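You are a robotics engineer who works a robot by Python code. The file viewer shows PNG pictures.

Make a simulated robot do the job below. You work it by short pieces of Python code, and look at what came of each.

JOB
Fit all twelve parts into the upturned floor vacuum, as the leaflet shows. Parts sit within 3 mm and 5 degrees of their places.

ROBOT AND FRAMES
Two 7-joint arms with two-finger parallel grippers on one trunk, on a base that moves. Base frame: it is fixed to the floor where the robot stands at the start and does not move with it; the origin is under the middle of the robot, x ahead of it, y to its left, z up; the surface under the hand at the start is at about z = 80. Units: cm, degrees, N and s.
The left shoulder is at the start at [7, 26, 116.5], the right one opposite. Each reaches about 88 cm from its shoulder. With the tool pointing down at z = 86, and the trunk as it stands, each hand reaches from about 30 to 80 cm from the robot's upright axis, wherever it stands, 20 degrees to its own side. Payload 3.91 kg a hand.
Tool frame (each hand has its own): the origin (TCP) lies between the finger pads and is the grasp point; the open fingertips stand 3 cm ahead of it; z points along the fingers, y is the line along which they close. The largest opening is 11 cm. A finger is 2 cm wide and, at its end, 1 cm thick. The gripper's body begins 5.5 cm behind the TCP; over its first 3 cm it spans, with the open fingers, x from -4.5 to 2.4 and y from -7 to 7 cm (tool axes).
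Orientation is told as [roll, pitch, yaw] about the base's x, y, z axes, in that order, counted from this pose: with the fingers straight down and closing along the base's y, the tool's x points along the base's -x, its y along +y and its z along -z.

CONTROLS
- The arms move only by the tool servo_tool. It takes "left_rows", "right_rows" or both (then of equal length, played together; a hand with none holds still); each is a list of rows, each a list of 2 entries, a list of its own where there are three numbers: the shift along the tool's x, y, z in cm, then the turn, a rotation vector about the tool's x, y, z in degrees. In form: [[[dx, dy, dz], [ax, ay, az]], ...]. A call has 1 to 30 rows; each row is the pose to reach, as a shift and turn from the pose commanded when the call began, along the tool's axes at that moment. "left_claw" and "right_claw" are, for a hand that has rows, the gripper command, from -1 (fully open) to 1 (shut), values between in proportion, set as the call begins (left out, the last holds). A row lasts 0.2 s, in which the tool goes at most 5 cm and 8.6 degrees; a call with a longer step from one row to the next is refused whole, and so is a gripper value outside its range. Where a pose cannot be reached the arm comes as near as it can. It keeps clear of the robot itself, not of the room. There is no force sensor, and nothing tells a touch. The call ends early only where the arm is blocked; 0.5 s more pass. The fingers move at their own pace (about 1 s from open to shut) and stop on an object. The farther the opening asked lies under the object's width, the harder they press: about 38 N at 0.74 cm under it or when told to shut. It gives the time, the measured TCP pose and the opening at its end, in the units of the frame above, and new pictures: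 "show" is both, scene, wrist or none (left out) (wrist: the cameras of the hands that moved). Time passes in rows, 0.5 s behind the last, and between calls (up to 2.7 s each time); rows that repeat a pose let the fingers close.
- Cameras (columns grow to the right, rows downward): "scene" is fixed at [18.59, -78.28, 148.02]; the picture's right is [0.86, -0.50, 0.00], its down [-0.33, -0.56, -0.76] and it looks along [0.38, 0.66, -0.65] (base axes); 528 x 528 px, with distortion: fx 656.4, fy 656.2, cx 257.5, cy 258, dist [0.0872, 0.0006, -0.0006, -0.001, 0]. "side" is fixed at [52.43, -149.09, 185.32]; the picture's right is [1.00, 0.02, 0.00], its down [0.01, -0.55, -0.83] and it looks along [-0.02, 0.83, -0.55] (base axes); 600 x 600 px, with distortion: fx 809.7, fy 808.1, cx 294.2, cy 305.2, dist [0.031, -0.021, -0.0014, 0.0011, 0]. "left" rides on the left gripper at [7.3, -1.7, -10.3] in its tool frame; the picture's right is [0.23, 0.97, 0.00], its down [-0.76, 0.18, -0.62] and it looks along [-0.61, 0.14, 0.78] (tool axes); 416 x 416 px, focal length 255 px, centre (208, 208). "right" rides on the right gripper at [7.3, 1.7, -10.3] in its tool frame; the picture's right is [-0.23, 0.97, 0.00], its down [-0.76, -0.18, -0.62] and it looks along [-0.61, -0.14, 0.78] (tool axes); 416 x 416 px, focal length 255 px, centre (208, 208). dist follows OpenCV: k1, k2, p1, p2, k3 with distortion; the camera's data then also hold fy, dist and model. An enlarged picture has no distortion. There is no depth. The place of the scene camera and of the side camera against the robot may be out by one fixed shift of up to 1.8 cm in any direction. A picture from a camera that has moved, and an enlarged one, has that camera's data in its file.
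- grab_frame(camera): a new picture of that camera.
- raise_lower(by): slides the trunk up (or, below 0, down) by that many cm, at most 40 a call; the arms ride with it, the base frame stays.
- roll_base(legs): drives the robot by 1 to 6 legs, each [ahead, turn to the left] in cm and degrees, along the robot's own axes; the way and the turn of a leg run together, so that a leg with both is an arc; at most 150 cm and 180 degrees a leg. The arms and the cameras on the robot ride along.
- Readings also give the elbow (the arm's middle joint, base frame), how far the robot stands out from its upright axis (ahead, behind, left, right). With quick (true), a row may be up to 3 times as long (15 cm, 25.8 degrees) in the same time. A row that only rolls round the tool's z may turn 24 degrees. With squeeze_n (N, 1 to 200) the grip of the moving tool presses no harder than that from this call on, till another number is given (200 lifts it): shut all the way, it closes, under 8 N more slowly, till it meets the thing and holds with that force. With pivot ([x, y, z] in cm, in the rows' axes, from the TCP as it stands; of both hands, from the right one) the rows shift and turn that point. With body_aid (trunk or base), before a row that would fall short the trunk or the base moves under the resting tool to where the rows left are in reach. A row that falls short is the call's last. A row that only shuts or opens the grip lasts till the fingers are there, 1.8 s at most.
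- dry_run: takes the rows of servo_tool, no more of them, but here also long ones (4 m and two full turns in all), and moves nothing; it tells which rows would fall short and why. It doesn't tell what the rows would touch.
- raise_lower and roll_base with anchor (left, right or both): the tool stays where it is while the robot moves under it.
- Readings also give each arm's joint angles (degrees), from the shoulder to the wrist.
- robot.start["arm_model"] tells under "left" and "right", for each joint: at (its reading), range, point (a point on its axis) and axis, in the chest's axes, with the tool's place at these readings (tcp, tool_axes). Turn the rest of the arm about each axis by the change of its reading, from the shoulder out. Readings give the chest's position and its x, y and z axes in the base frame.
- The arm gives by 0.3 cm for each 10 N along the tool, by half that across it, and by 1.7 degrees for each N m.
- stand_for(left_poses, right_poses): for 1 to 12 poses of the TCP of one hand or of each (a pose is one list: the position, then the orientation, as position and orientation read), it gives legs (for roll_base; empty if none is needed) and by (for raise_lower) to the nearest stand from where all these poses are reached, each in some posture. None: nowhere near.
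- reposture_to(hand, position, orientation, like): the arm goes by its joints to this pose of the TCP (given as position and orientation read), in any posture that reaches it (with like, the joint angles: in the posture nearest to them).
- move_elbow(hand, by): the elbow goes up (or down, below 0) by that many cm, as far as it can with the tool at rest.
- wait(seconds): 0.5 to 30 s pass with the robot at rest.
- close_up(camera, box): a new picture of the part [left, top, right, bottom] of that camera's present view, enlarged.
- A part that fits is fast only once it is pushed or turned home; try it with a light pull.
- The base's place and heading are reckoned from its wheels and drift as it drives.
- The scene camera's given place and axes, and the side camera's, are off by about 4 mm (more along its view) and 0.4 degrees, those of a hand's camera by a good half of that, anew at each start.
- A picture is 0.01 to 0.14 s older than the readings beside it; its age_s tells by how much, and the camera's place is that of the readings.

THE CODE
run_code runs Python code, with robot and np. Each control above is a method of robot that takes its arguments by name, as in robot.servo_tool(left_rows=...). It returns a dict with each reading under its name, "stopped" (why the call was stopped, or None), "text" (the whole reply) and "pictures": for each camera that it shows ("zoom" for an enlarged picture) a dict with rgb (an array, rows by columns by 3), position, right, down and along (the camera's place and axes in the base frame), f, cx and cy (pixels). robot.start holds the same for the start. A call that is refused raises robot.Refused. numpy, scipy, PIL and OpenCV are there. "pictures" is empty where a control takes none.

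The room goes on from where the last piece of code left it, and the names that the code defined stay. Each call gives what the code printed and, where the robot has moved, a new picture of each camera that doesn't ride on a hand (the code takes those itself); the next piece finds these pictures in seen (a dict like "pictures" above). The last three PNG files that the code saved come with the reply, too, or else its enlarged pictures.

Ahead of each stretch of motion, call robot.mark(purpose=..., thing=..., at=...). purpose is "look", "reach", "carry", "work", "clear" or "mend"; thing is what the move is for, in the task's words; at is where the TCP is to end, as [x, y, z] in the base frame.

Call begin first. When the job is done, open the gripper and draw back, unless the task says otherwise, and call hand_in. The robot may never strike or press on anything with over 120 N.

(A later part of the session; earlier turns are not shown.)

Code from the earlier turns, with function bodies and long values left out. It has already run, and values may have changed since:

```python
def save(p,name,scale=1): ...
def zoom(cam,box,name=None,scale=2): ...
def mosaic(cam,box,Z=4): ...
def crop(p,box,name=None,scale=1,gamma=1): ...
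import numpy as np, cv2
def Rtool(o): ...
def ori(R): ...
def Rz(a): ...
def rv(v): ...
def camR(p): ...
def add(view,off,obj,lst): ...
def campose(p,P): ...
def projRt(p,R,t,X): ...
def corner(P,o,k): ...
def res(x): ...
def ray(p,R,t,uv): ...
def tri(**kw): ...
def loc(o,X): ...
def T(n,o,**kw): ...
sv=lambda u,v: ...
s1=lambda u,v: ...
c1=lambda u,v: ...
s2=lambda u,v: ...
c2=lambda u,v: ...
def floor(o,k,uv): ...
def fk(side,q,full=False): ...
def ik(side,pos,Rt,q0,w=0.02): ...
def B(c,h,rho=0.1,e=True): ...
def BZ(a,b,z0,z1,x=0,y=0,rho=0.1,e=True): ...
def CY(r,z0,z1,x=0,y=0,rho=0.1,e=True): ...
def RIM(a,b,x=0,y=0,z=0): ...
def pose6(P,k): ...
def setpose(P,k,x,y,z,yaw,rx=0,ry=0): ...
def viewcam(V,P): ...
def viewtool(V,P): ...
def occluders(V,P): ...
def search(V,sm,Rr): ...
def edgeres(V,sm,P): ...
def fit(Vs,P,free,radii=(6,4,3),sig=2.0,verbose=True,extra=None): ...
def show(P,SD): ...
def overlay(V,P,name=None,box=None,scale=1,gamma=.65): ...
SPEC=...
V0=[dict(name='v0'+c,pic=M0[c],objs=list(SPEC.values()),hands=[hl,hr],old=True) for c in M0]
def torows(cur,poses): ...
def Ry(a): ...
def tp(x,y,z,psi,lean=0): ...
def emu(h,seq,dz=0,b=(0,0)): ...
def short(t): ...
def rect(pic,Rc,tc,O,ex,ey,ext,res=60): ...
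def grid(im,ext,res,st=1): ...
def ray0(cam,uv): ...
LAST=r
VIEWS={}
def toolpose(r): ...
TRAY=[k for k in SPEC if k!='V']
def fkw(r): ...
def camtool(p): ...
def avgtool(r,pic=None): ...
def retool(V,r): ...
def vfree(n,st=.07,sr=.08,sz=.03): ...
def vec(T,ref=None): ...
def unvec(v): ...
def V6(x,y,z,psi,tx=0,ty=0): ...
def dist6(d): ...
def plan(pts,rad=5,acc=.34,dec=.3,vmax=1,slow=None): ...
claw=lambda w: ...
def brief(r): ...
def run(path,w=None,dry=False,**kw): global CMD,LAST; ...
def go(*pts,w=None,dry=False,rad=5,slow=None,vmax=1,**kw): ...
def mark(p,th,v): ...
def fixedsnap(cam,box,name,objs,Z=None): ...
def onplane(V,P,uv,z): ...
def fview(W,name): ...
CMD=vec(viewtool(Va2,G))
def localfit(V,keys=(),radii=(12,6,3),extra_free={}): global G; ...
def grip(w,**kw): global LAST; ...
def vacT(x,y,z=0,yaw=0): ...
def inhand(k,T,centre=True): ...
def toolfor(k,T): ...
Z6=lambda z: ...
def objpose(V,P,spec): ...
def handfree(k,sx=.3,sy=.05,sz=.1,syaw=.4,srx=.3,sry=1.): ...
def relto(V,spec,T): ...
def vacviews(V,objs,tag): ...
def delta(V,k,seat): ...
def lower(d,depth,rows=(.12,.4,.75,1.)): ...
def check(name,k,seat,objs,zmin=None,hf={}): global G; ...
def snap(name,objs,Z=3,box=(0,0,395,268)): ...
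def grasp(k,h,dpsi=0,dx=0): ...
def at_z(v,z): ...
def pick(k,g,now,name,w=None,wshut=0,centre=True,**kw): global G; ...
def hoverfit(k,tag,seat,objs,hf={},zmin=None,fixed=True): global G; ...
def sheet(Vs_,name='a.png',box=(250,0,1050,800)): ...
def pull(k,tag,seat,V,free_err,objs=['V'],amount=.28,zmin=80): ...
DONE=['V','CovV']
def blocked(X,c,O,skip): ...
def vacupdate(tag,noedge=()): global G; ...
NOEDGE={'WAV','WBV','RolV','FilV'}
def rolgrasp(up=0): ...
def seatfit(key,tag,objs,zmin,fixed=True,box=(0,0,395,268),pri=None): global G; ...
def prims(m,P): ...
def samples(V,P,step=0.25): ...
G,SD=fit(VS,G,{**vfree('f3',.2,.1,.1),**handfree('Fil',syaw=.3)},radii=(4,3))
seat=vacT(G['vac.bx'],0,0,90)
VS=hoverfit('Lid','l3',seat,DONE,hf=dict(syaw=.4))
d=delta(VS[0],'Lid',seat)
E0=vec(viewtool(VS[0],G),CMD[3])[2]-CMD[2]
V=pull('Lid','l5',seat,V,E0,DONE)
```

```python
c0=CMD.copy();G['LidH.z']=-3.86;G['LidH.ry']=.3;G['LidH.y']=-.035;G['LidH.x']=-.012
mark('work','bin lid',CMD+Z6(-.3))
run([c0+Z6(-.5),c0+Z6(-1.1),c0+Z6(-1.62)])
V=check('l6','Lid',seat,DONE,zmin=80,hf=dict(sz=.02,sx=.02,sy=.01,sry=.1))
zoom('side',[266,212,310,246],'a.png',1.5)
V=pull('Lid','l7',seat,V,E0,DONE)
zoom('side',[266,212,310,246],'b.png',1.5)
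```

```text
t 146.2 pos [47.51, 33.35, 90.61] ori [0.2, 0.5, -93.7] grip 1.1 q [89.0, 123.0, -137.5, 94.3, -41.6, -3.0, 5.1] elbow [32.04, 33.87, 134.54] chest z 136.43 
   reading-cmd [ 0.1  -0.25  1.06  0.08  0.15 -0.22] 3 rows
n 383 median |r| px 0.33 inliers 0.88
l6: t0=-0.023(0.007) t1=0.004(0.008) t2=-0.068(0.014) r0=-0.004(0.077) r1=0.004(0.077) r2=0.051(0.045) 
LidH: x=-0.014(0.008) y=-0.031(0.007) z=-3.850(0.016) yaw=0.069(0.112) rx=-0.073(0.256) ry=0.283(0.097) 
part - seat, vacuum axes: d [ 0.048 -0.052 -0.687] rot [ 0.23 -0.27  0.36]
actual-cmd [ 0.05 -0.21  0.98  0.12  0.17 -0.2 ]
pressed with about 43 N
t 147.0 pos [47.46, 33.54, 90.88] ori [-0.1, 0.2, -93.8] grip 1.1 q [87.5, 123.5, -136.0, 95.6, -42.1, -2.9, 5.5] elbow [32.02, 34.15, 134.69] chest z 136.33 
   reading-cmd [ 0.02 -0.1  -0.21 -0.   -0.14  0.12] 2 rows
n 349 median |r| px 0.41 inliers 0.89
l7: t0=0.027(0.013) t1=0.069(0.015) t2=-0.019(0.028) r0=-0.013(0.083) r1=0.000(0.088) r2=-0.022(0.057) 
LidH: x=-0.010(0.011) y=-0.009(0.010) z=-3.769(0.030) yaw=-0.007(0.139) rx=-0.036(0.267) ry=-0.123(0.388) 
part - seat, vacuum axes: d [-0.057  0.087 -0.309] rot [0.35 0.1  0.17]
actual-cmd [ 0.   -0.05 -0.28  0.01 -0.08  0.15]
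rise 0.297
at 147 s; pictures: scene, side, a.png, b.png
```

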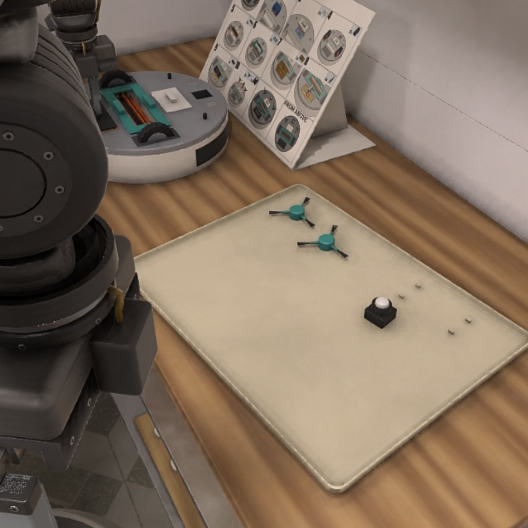

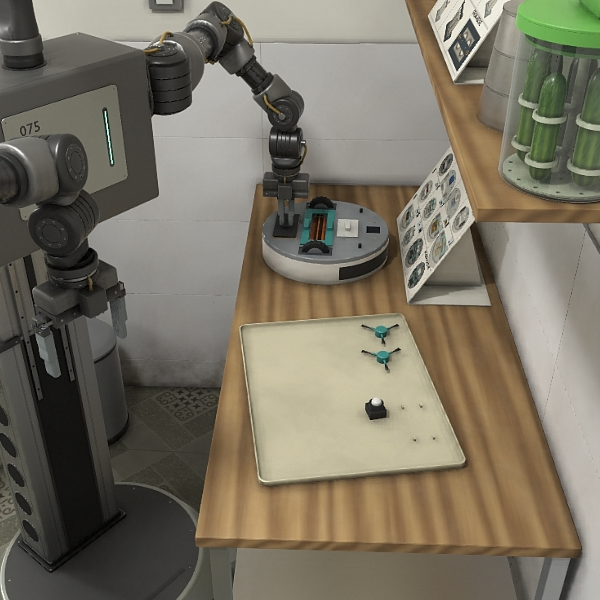

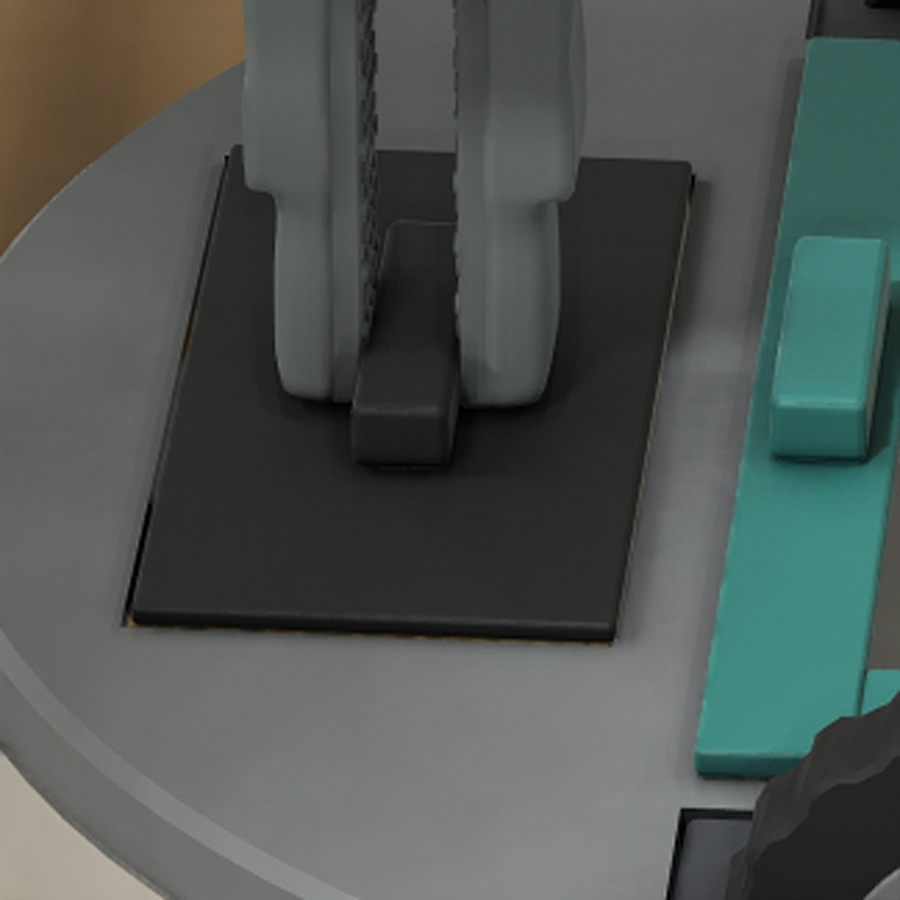

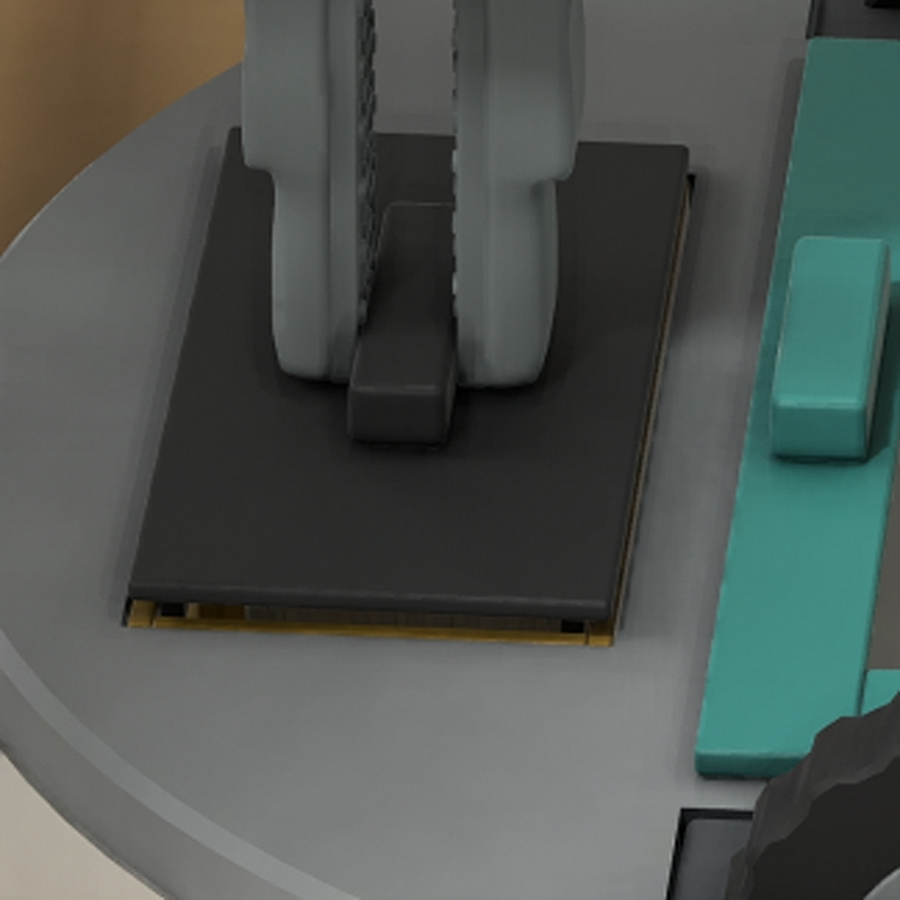

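```python
c0=CMD+[.03,-.05,0,-.1,0,0]
mark('work','bin lid',CMD+Z6(-.3))
run([c0+Z6(-.35),c0+Z6(-.95),c0+Z6(-.95),c0+Z6(-.36)])
mark('clear','bin lid',CMD+Z6(5))
grip(4.2)
setpose(G,'LidV',G['vac.bx'],0,-.65,90);SPEC['LidV']=('lid','LidV','vac');NOEDGE.add('BinV')
L=seatfit('LidV','l8',DONE,80)
```

```text
t 148.2 pos [47.53, 33.49, 90.5] ori [-0.1, 0.3, -93.8] grip 1.1 q [87.9, 123.2, -136.7, 95.4, -41.6, -3.1, 5.6] elbow [31.94, 33.86, 134.47] chest z 136.32 
   reading-cmd [ 0.08 -0.09 -0.21  0.1  -0.05  0.08] 4 rows
t 149.1 pos [47.55, 33.5, 90.49] ori [-0.1, 0.2, -93.8] grip 4.19 q [87.9, 123.2, -136.9, 95.2, -41.6, -3.0, 5.5] elbow [32.03, 33.9, 134.94] chest z 136.35 
n 2343 median |r| px 0.45 inliers 0.87
l8: t0=-0.031(0.010) t1=0.041(0.016) t2=0.007(0.019) r0=-0.046(0.081) r1=-0.057(0.079) r2=-0.004(0.060) 
LidV: x=-8.119(0.008) y=0.060(0.016) z=-0.602(0.014) yaw=90.216(0.095) rx=0.128(0.287) ry=-0.056(0.141)
at 149 s; pictures: scene, side, a.png
```

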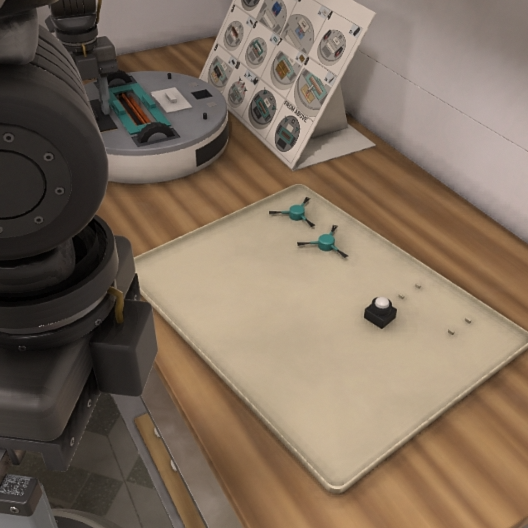

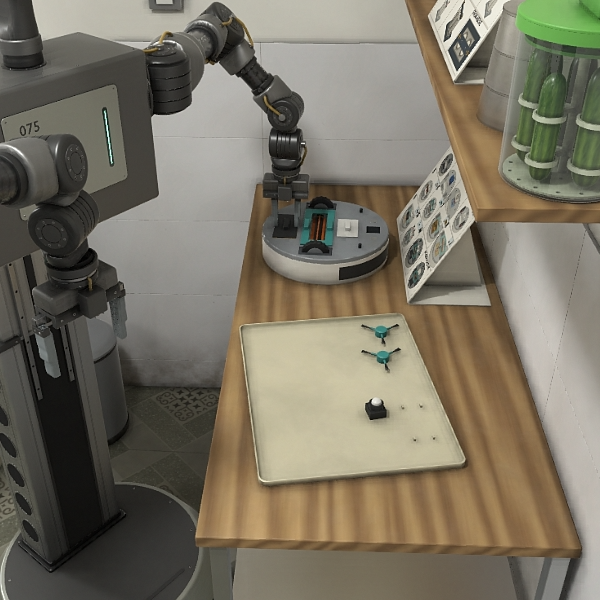

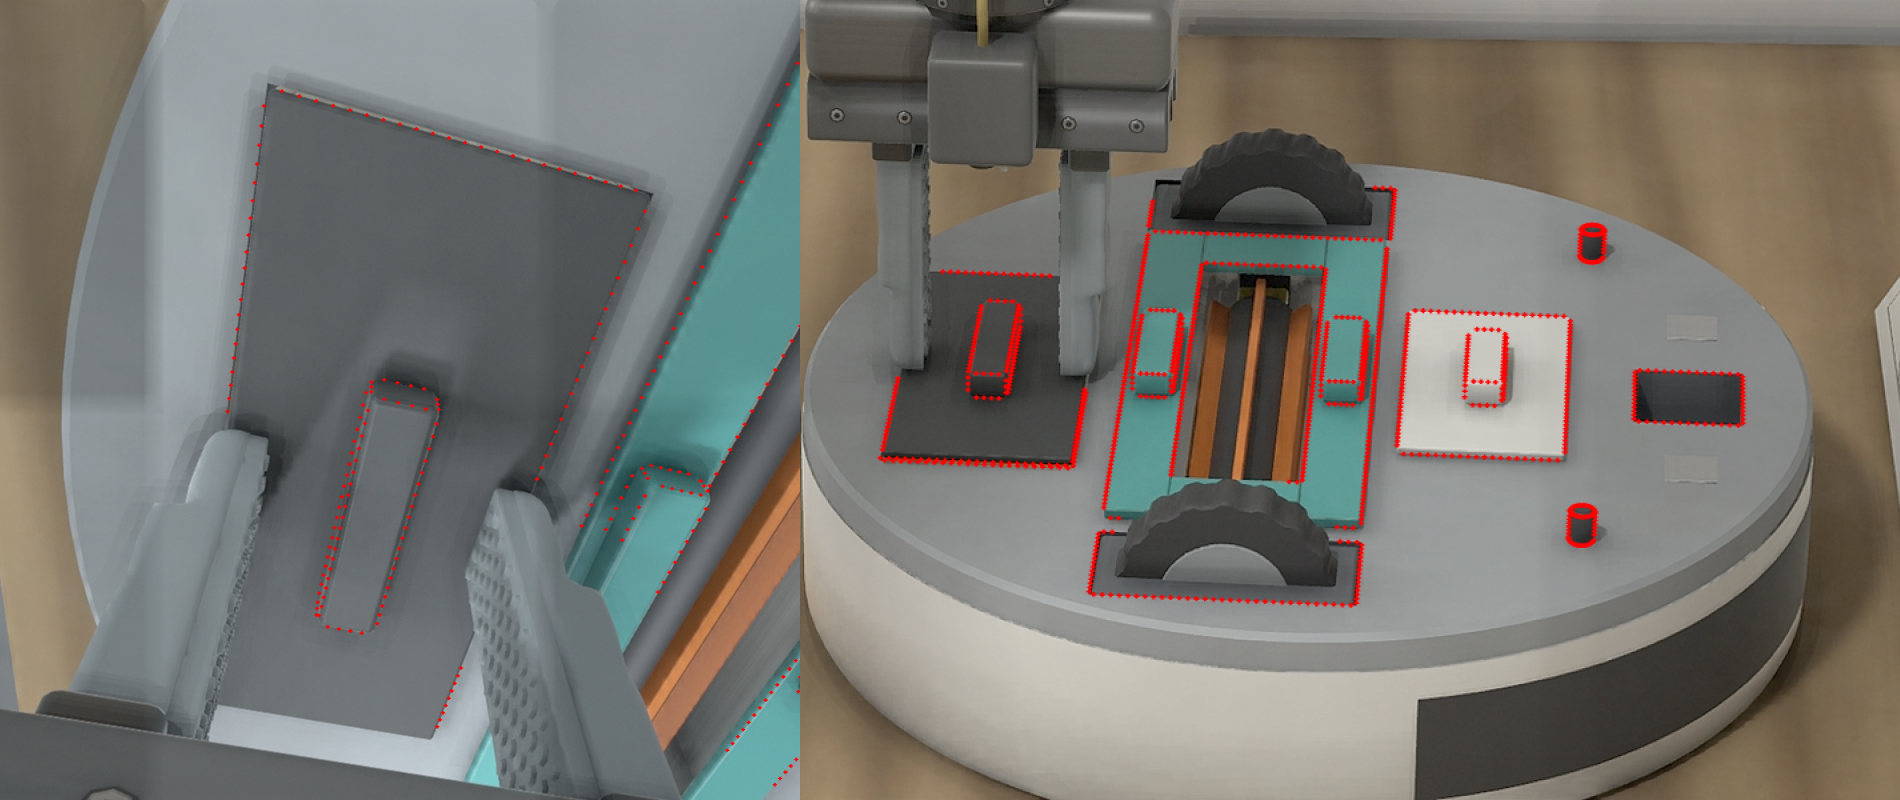

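```python
DONE.append('LidV')
_p3=prims
def prims(m,P):
    L=_p3(m,P)
    if m=='sbr':
        for k in range(3):
            b=B([1.95,0,P['sbr.az']],[.62,P['sbr.ar'],P['sbr.ar']],P['sbr.ar']-.005);b['R']=Rz(120*k);L.append(b)
    return L
G.update({'sbr.az':.9,'sbr.ar':.22,'SA.yaw':-87.5,'SB.yaw':-83.3})
def localfit(V,keys=(),radii=(12,6,3),extra_free={}):
    global G
    fr=vfree(V['name'],.12,.1,.05)
    for k in keys:
        for a in('x','y','yaw'): fr[f'{k}.{a}']=(None,.3 if a!='yaw' else 1.5)
    fr.update(extra_free);G,SD=fit([V],G,fr,radii=radii);show(G,SD);return vec(viewtool(V,G))
g=grasp('SA',.25,0,.58);print(g.round(2))
mark('reach','side brush',g)
go(at_z(CMD,95.5),at_z(g,93.5)-[1.5,0,0,0,0,0],g+Z6(2.8),rad=(3,4))
V=snap('s1',TRAY,box=(0,0,416,280))
Ws=[fixedsnap('side',[350,312,415,380],'ss1',TRAY),fixedsnap('scene',[260,190,360,270],'cs1',TRAY)]
fr={**vfree('s1',.12,.1,.05),**{f'{k}.{a}':(None,.3 if a!='yaw' else 2) for k in('SA','SB') for a in('x','y','yaw')}}
G,SD=fit([V],G,fr,radii=(12,6,3))
old=[dict(W,objs=[SPEC['SA'],SPEC['SB']]) for W in(V0[1],V0[2],V0[3])]
G,SD=fit([V]+old,G,{**fr,**{'sbr.'+k:(None,.1) for k in('r','h','az','ar')}},radii=(4,3));show(G,SD)
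now=vec(viewtool(V,G));print('actual-cmd',(now-CMD).round(2));overlay(V,G,'a.png',(300,50,1000,750),1.4)
```

```text
[ 69.06  -4.43  83.59 -87.5    0.     0.  ]
t 152.8 pos [69.16, -4.64, 86.4] ori [-0.1, -0.2, -87.8] grip 4.19 q [74.5, 62.2, -121.1, 87.1, -44.8, -5.0, 66.1] elbow [60.91, 9.83, 129.62] chest z 136.82 
   reading-cmd [ 0.08 -0.18  0.07 -0.31 -0.18  0.08] 16 rows
n 130 median |r| px 0.72 inliers 0.74
n 618 median |r| px 0.7 inliers 0.83
s1: t0=-0.067(0.017) t1=0.003(0.032) t2=-0.012(0.039) r0=0.010(0.095) r1=0.005(0.099) r2=-0.003(0.092) 
SA: x=69.027(0.012) y=-3.863(0.017) yaw=-87.811(0.285) 
SB: x=68.738(0.012) y=-13.001(0.016) yaw=-83.452(0.420) 
sbr: r=1.315(0.006) h=1.482(0.018) az=0.900(0.018) ar=0.208(0.008) 
actual-cmd [-0.05 -0.14  0.01 -0.3  -0.09  0.08]
at 153 s; pictures: scene, side, a.png
```

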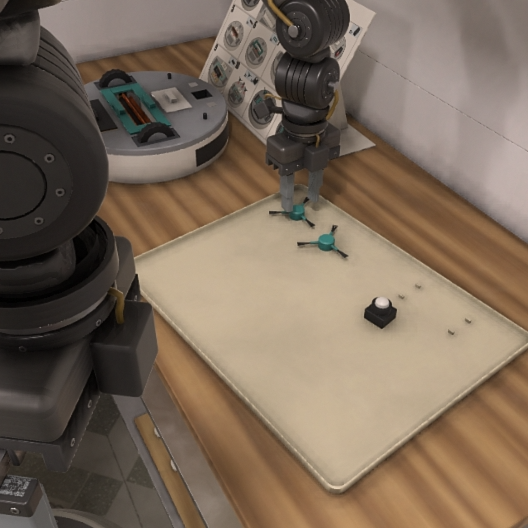

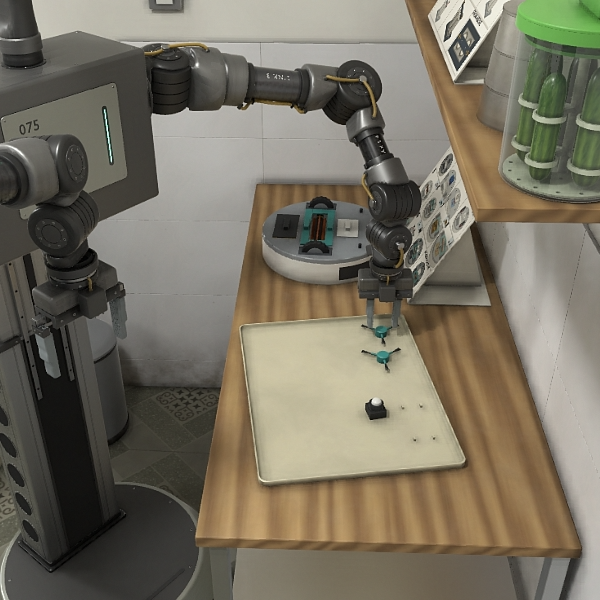

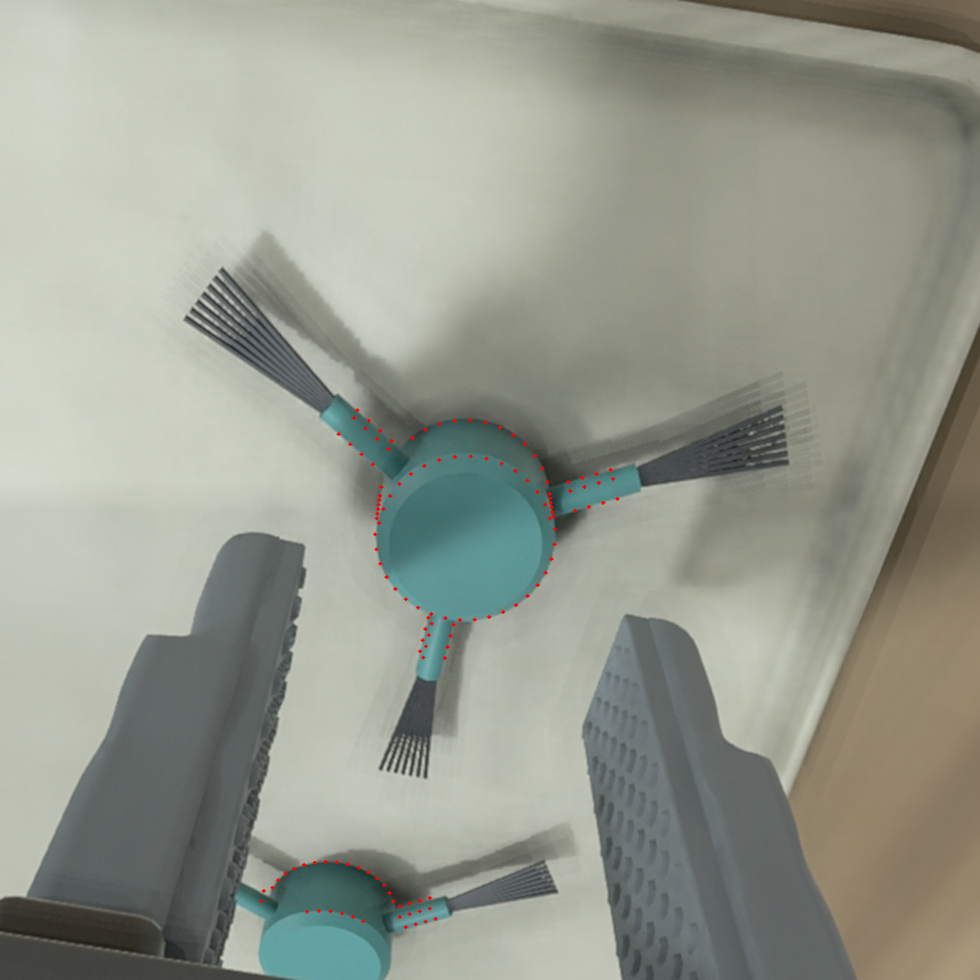

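```python
g=grasp('SA',.25,0,.58)
V,H=pick('SA',g,now,'s2x')
overlay(V,G,'b.png',(300,150,1000,750),1.2)
assert 2.2<LAST['left_grip_width']<2.8
TRAY.remove('SA')
seat=vacT(G['vac.px'],G['vac.py'],G['vac.ph'],-60);pc=toolfor('SA',seat)-np.array([0.03,-.06,-.3,-.2,0,0]);print(pc.round(2))
mark('carry','side brush',pc+Z6(-1.03))
pts=[at_z(CMD,93.5),at_z(pc,94.5),pc+Z6(.4)]
go(*pts,pc+Z6(-1.8),rad=(4,2.2,0),dry=True)
go(*pts,rad=(4,2.2))
VS=hoverfit('SA','s3',seat,DONE,hf=dict(syaw=2));sheet(VS,box=(250,50,1050,800))
```

```text
t 153.9 pos [69.16, -4.58, 83.34] ori [-0.1, -0.2, -87.8] grip 4.19 q [70.1, 59.7, -120.9, 82.3, -41.1, -4.1, 65.0] elbow [61.24, 8.36, 127.81] chest z 136.82 
   reading-cmd [ 0.07 -0.2  -0.14 -0.27 -0.24  0.14] 3 rows
t 154.6 pos [69.19, -4.58, 83.38] ori [-0.2, -0.1, -87.5] grip 2.48 q [70.0, 59.7, -120.7, 82.3, -41.2, -4.0, 65.3] elbow [61.24, 8.36, 127.81] chest z 136.82 
n 71 median |r| px 0.86 inliers 0.63
s2x: t0=-0.018(0.111) t1=0.002(0.111) t2=-0.014(0.045) r0=0.001(0.100) r1=0.001(0.100) r2=0.001(0.100) 
SA: x=69.140(0.112) y=-3.877(0.114) yaw=-88.017(0.332) 
actual-cmd [ 0.04 -0.16 -0.1   0.11 -0.18  0.22] actual-wanted [ 0.09 -0.02 -0.11  0.42 -0.09  0.14]
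in hand [ 0.59 -0.03 -2.96] [1.5000e-01 8.0000e-02 1.7938e+02]
[ 6.702e+01  4.108e+01  9.163e+01 -6.379e+01 -7.000e-02 -4.000e-02]
18 rows every row is in reach
t 158.5 pos [67.11, 40.83, 91.82] ori [0.0, 0.0, -64.0] grip 2.48 q [53.1, 87.3, -136.5, 47.3, -8.7, 40.8, 61.4] elbow [51.1, 24.49, 132.39] chest z 136.21 
   reading-cmd [ 0.04 -0.24 -0.21 -0.19  0.04  0.04] 17 rows
vacuum moved by [-0.01  0.    0.01]
part - seat, vacuum axes: d [-0.044 -0.016  0.396] rot [-0.06  0.    0.34]
n 2485 median |r| px 0.49 inliers 0.85
s3: t0=-0.059(0.010) t1=0.097(0.014) t2=-0.042(0.026) r0=0.014(0.096) r1=-0.021(0.095) r2=-0.002(0.043) 
SAH: x=0.631(0.023) y=-0.015(0.012) z=-2.950(0.033) yaw=180.312(0.353) rx=-0.000(0.293) ry=-0.238(0.698) 
part - seat, vacuum axes: d [-0.043 -0.012  0.418] rot [-0.23 -0.12  0.37]
actual-cmd [-0.01 -0.11 -0.3  -0.15  0.05  0.04]
at 159 s; pictures: scene, side, b.png, a.png
```

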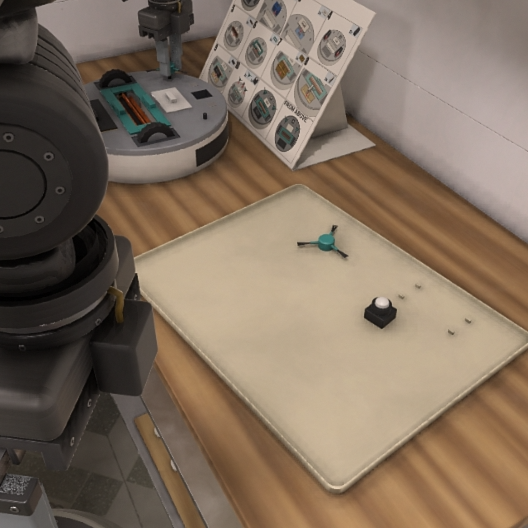

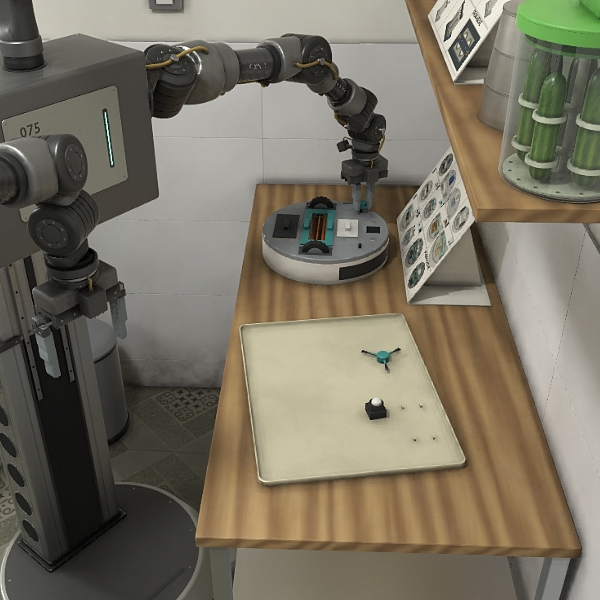

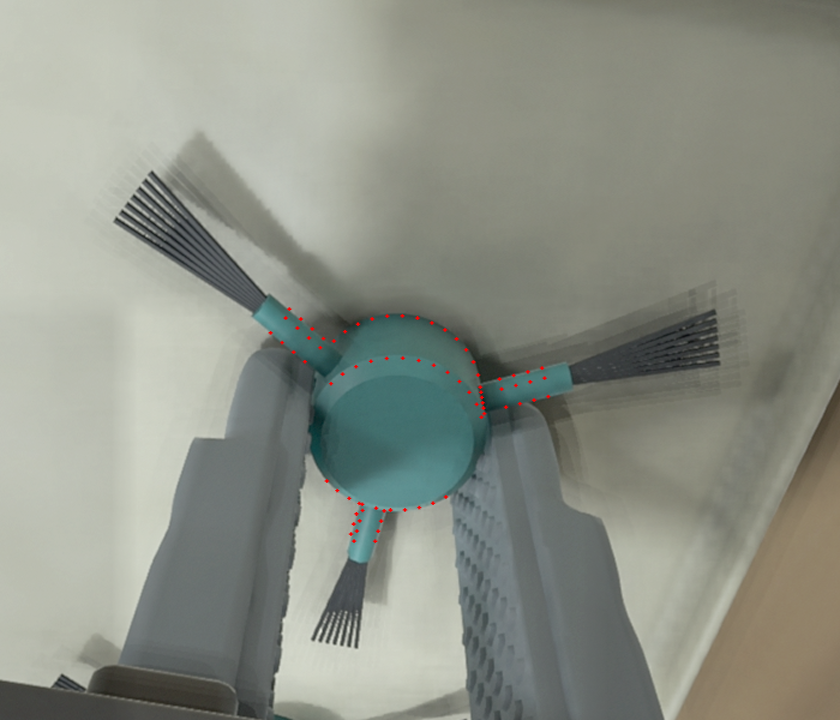

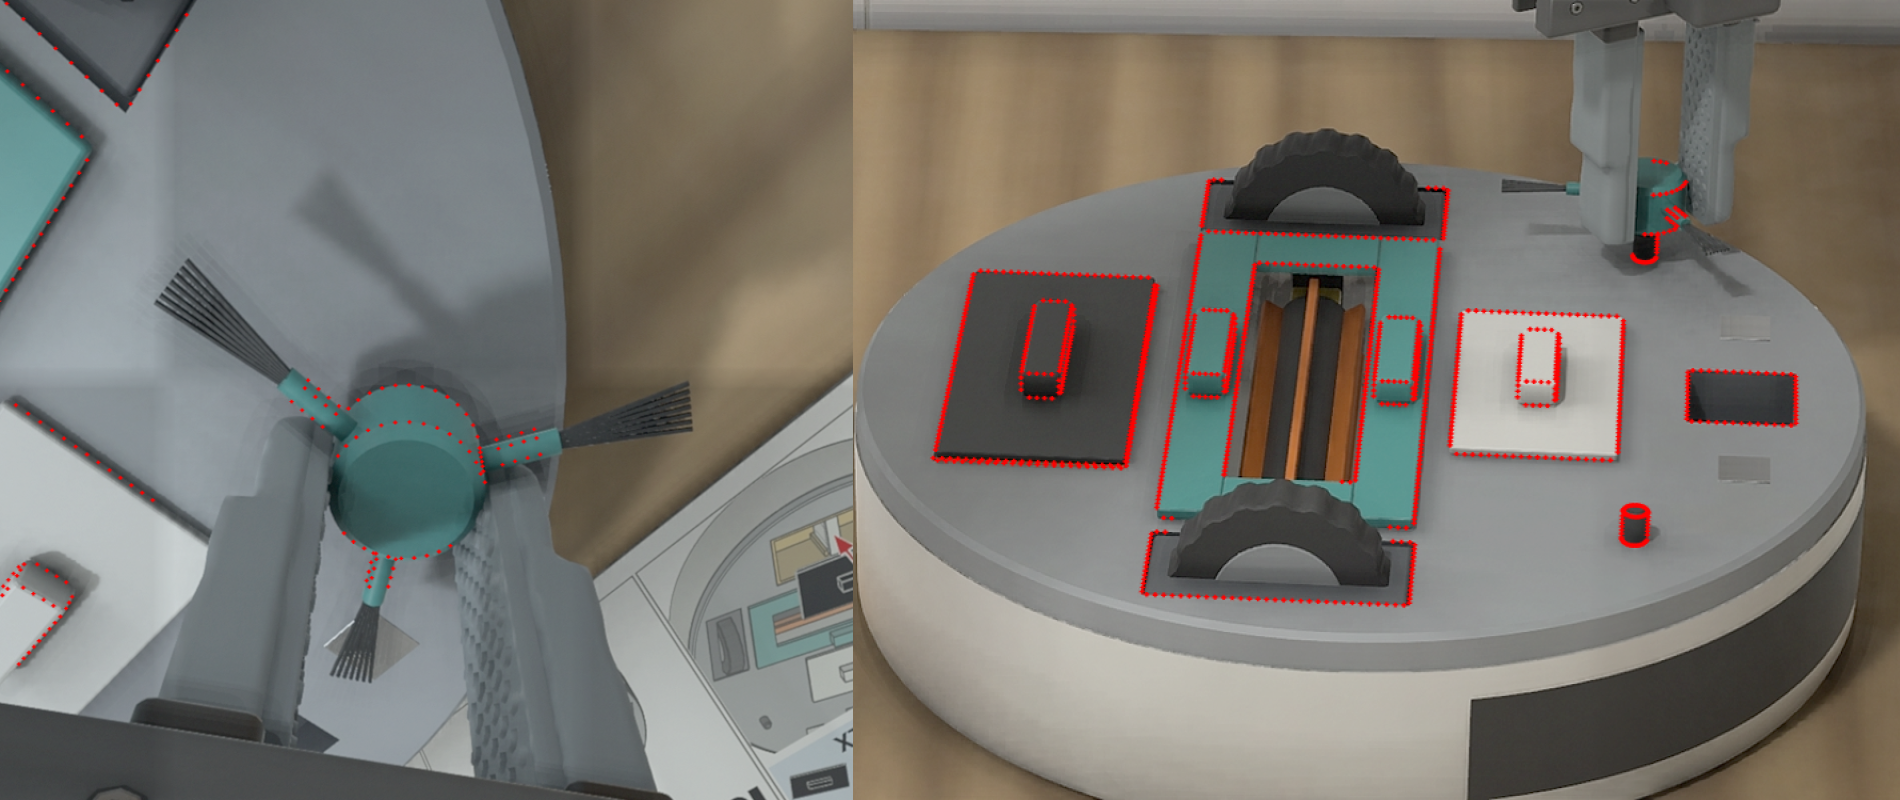

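```python
d=delta(VS[0],'SA',seat);print(d.round(2));E0=vec(viewtool(VS[0],G),CMD[3])[2]-CMD[2]
d[:2]+=[-.015,.02];d[3:]=0
lower(d,.62,rows=(.15,.45,.8,1.))
V=check('s4','SA',seat,DONE,zmin=80,hf=dict(sz=.02));overlay(V,G,'a.png',(250,50,1050,800),1)
zoom('side',[345,195,385,225],'b.png',1.2)
```

```text
[ 0.05 -0.01 -0.42 -0.37  0.24  0.1 ]
t 159.8 pos [67.18, 40.95, 90.69] ori [-0.1, -0.1, -63.9] grip 2.48 q [45.6, 85.0, -135.7, 44.9, 0.0, 41.7, 68.7] elbow [51.31, 24.14, 130.52] chest z 136.21 
   reading-cmd [ 0.06 -0.14 -0.3  -0.12 -0.04  0.09] 5 rows
n 283 median |r| px 0.46 inliers 0.8
s4: t0=0.019(0.009) t1=-0.015(0.015) t2=0.006(0.031) r0=-0.007(0.097) r1=-0.003(0.096) r2=-0.071(0.046) 
SAH: x=0.632(0.017) y=-0.014(0.012) z=-2.950(0.019) yaw=180.277(0.230) rx=0.010(0.291) ry=-0.283(0.461) 
part - seat, vacuum axes: d [ 0.009  0.013 -0.642] rot [-0.33 -0.06  0.3 ]
actual-cmd [ 0.02 -0.11 -0.31 -0.18 -0.01  0.13]
at 160 s; pictures: scene, side, a.png, b.png
```

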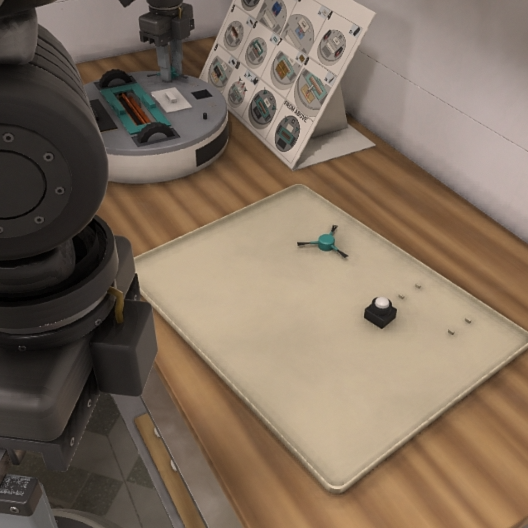

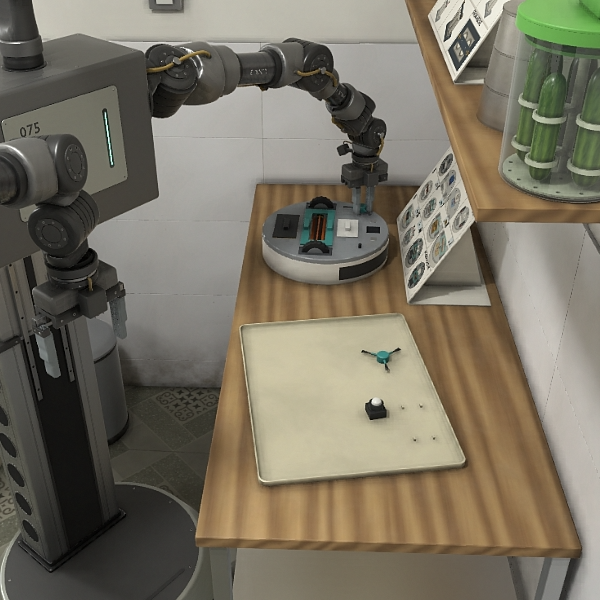

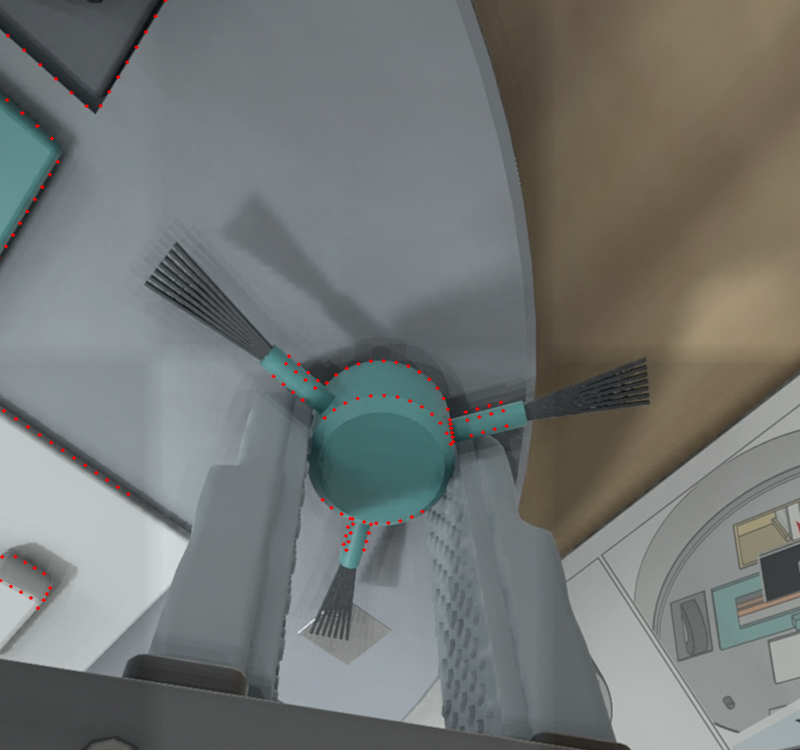

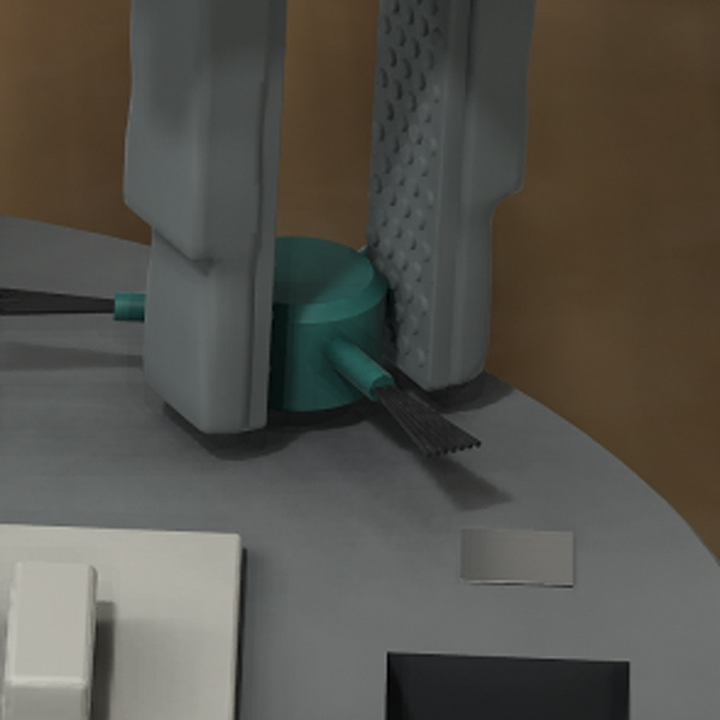

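```python
d=delta(V,'SA',seat);dz=d[2]-G['vac.ph']-.78
mark('work','side brush',CMD+Z6(d[2]-G['vac.ph']))
c0=CMD.copy();run([c0+Z6(dz*f) for f in(.3,.7,1.)])
V=check('s5','SA',seat,DONE,zmin=80,hf=dict(sz=.05))
V=pull('SA','s6',seat,V,E0,DONE,amount=.25);overlay(V,G,'a.png',(250,50,1050,800),.8)
zoom('side',[345,195,385,225],'b.png',1.2)
```

```text
t 160.8 pos [67.13, 40.92, 90.4] ori [0.0, -0.2, -64.0] grip 2.48 q [38.9, 83.2, -133.1, 41.9, 5.6, 42.8, 73.6] elbow [51.83, 24.17, 129.49] chest z 136.29 
   reading-cmd [ 0.08 -0.15  0.57 -0.19 -0.07 -0.05] 3 rows
n 273 median |r| px 0.59 inliers 0.79
s5: t0=-0.033(0.009) t1=0.019(0.015) t2=-0.070(0.031) r0=0.012(0.098) r1=-0.027(0.096) r2=0.020(0.048) 
SAH: x=0.609(0.027) y=-0.027(0.014) z=-2.934(0.042) yaw=180.185(0.247) rx=0.029(0.293) ry=-0.403(0.475) 
part - seat, vacuum axes: d [ 0.019 -0.01  -1.052] rot [-0.42 -0.28  0.23]
actual-cmd [ 0.   -0.11  0.43 -0.16 -0.01 -0.01]
pressed with about 24 N
t 161.7 pos [67.03, 41.05, 90.57] ori [0.0, -0.3, -64.0] grip 2.48 q [44.6, 84.9, -135.2, 44.8, 0.8, 41.6, 69.2] elbow [51.59, 24.18, 130.81] chest z 136.24 
   reading-cmd [-0.04 -0.02 -0.2  -0.21 -0.14 -0.07] 2 rows
n 278 median |r| px 0.52 inliers 0.85
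s6: t0=0.018(0.009) t1=-0.011(0.015) t2=-0.112(0.030) r0=0.018(0.097) r1=-0.035(0.096) r2=0.014(0.047) 
SAH: x=0.624(0.027) y=-0.018(0.013) z=-2.916(0.046) yaw=180.084(0.241) rx=0.069(0.293) ry=-0.475(0.466) 
part - seat, vacuum axes: d [-0.048  0.066 -0.829] rot [-0.53 -0.41  0.12]
actual-cmd [-0.05 -0.04 -0.34 -0.17 -0.08 -0.07]
rise 0.207
at 162 s; pictures: scene, side, a.png, b.png
```

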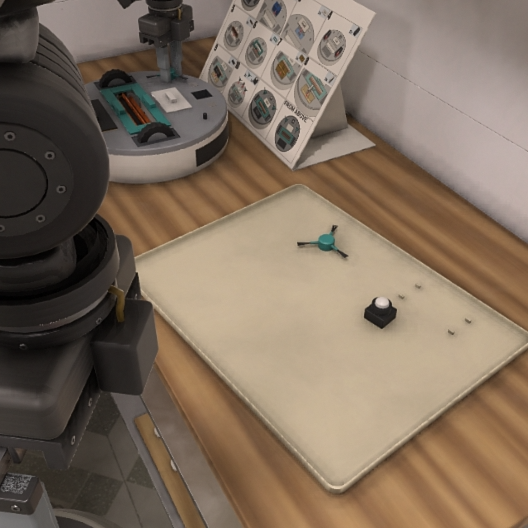

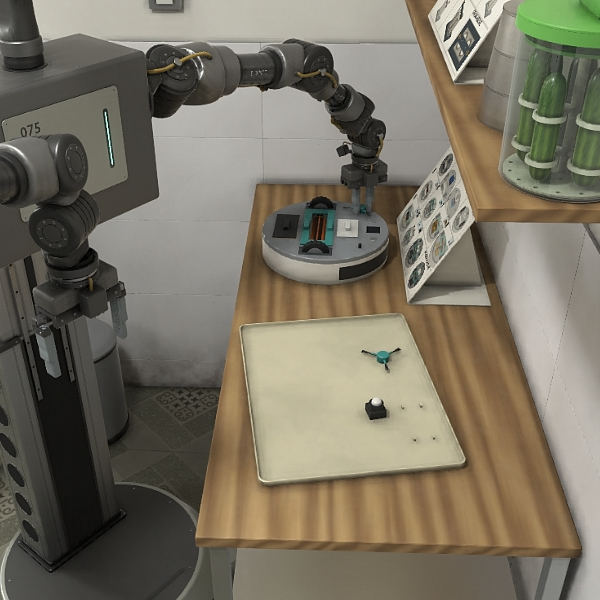

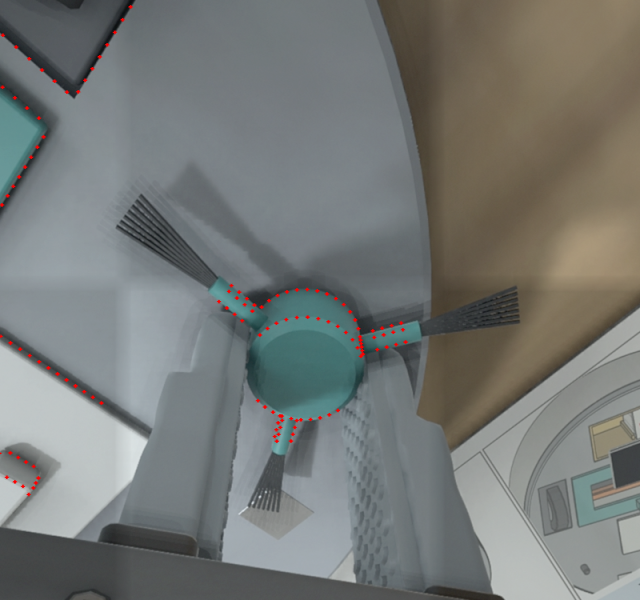

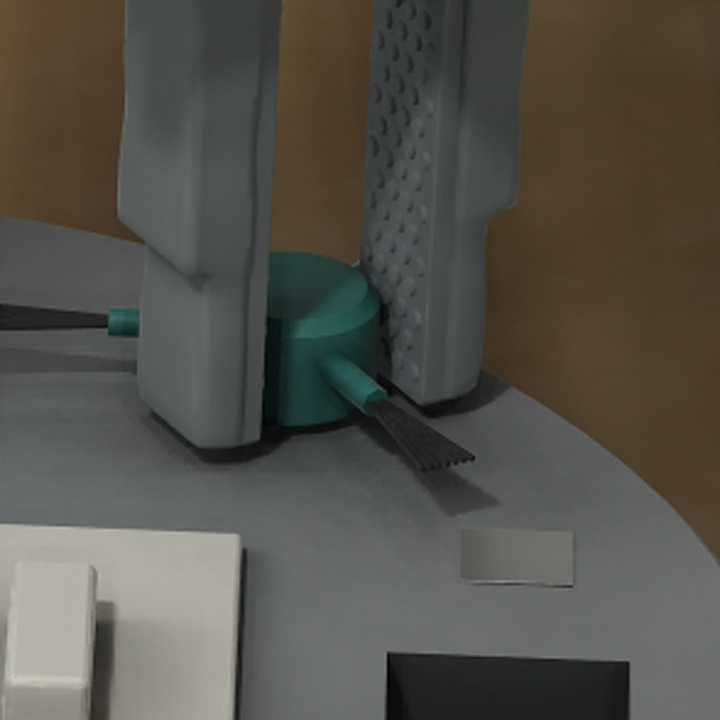

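```python
Ws=[fixedsnap('side',[335,185,400,230],'ss6',DONE+[H]),fixedsnap('scene',[150,55,200,95],'cs6',DONE+[H],Z=6)]
R,t=viewtool(V,G);ims=[];D=Rz(G['od.yaw']);Ro=D@R;to=D@t+[G['od.x'],G['od.y'],0];ext=(-3,3,0,4)
for W in Ws:
    W['toolview']=V
    im=grid(rect(W['pic'],*viewcam(W,G),to-Ro[:,0]*1.0,Ro[:,1],Ro[:,2],ext,140),ext,140,.5);ims.append(im)
save(np.hstack(ims),'a.png')
NE=set(NOEDGE)
for W in Ws: W['hands']=[(viewtool(V,G),2.48)]
Q,SD=fit(Ws+[V],G,{**vfree('s6',.2,.1,.1),**handfree('SA',sz=.3,sx=.3)},radii=(4,3));show(Q,SD)
for n in('s2x','s3','s4','s5','s6'):print(n,'TCP over deck: reading',round(VIEWS[n]['r']['left_position'][2]-G['V.z'],2),'fit',round(viewtool(VIEWS[n],G)[1][2]-G['V.z'],2))
overlay(Ws[1],Q,'b.png',(0,0,400,330),3)
```

```text
n 992 median |r| px 0.48 inliers 0.85
s6: t0=0.016(0.009) t1=-0.016(0.014) t2=-0.130(0.027) r0=0.011(0.097) r1=-0.019(0.095) r2=0.015(0.046) 
SAH: x=0.621(0.025) y=-0.018(0.012) z=-2.921(0.034) yaw=179.946(0.276) rx=0.101(0.293) ry=-0.425(0.696) 
s2x TCP over deck: reading -3.96 fit -3.85
s3 TCP over deck: reading 4.48 fit 4.4
s4 TCP over deck: reading 3.35 fit 3.34
s5 TCP over deck: reading 3.06 fit 2.91
s6 TCP over deck: reading 3.23 fit 3.12
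at 162 s; pictures: a.png, b.png
```

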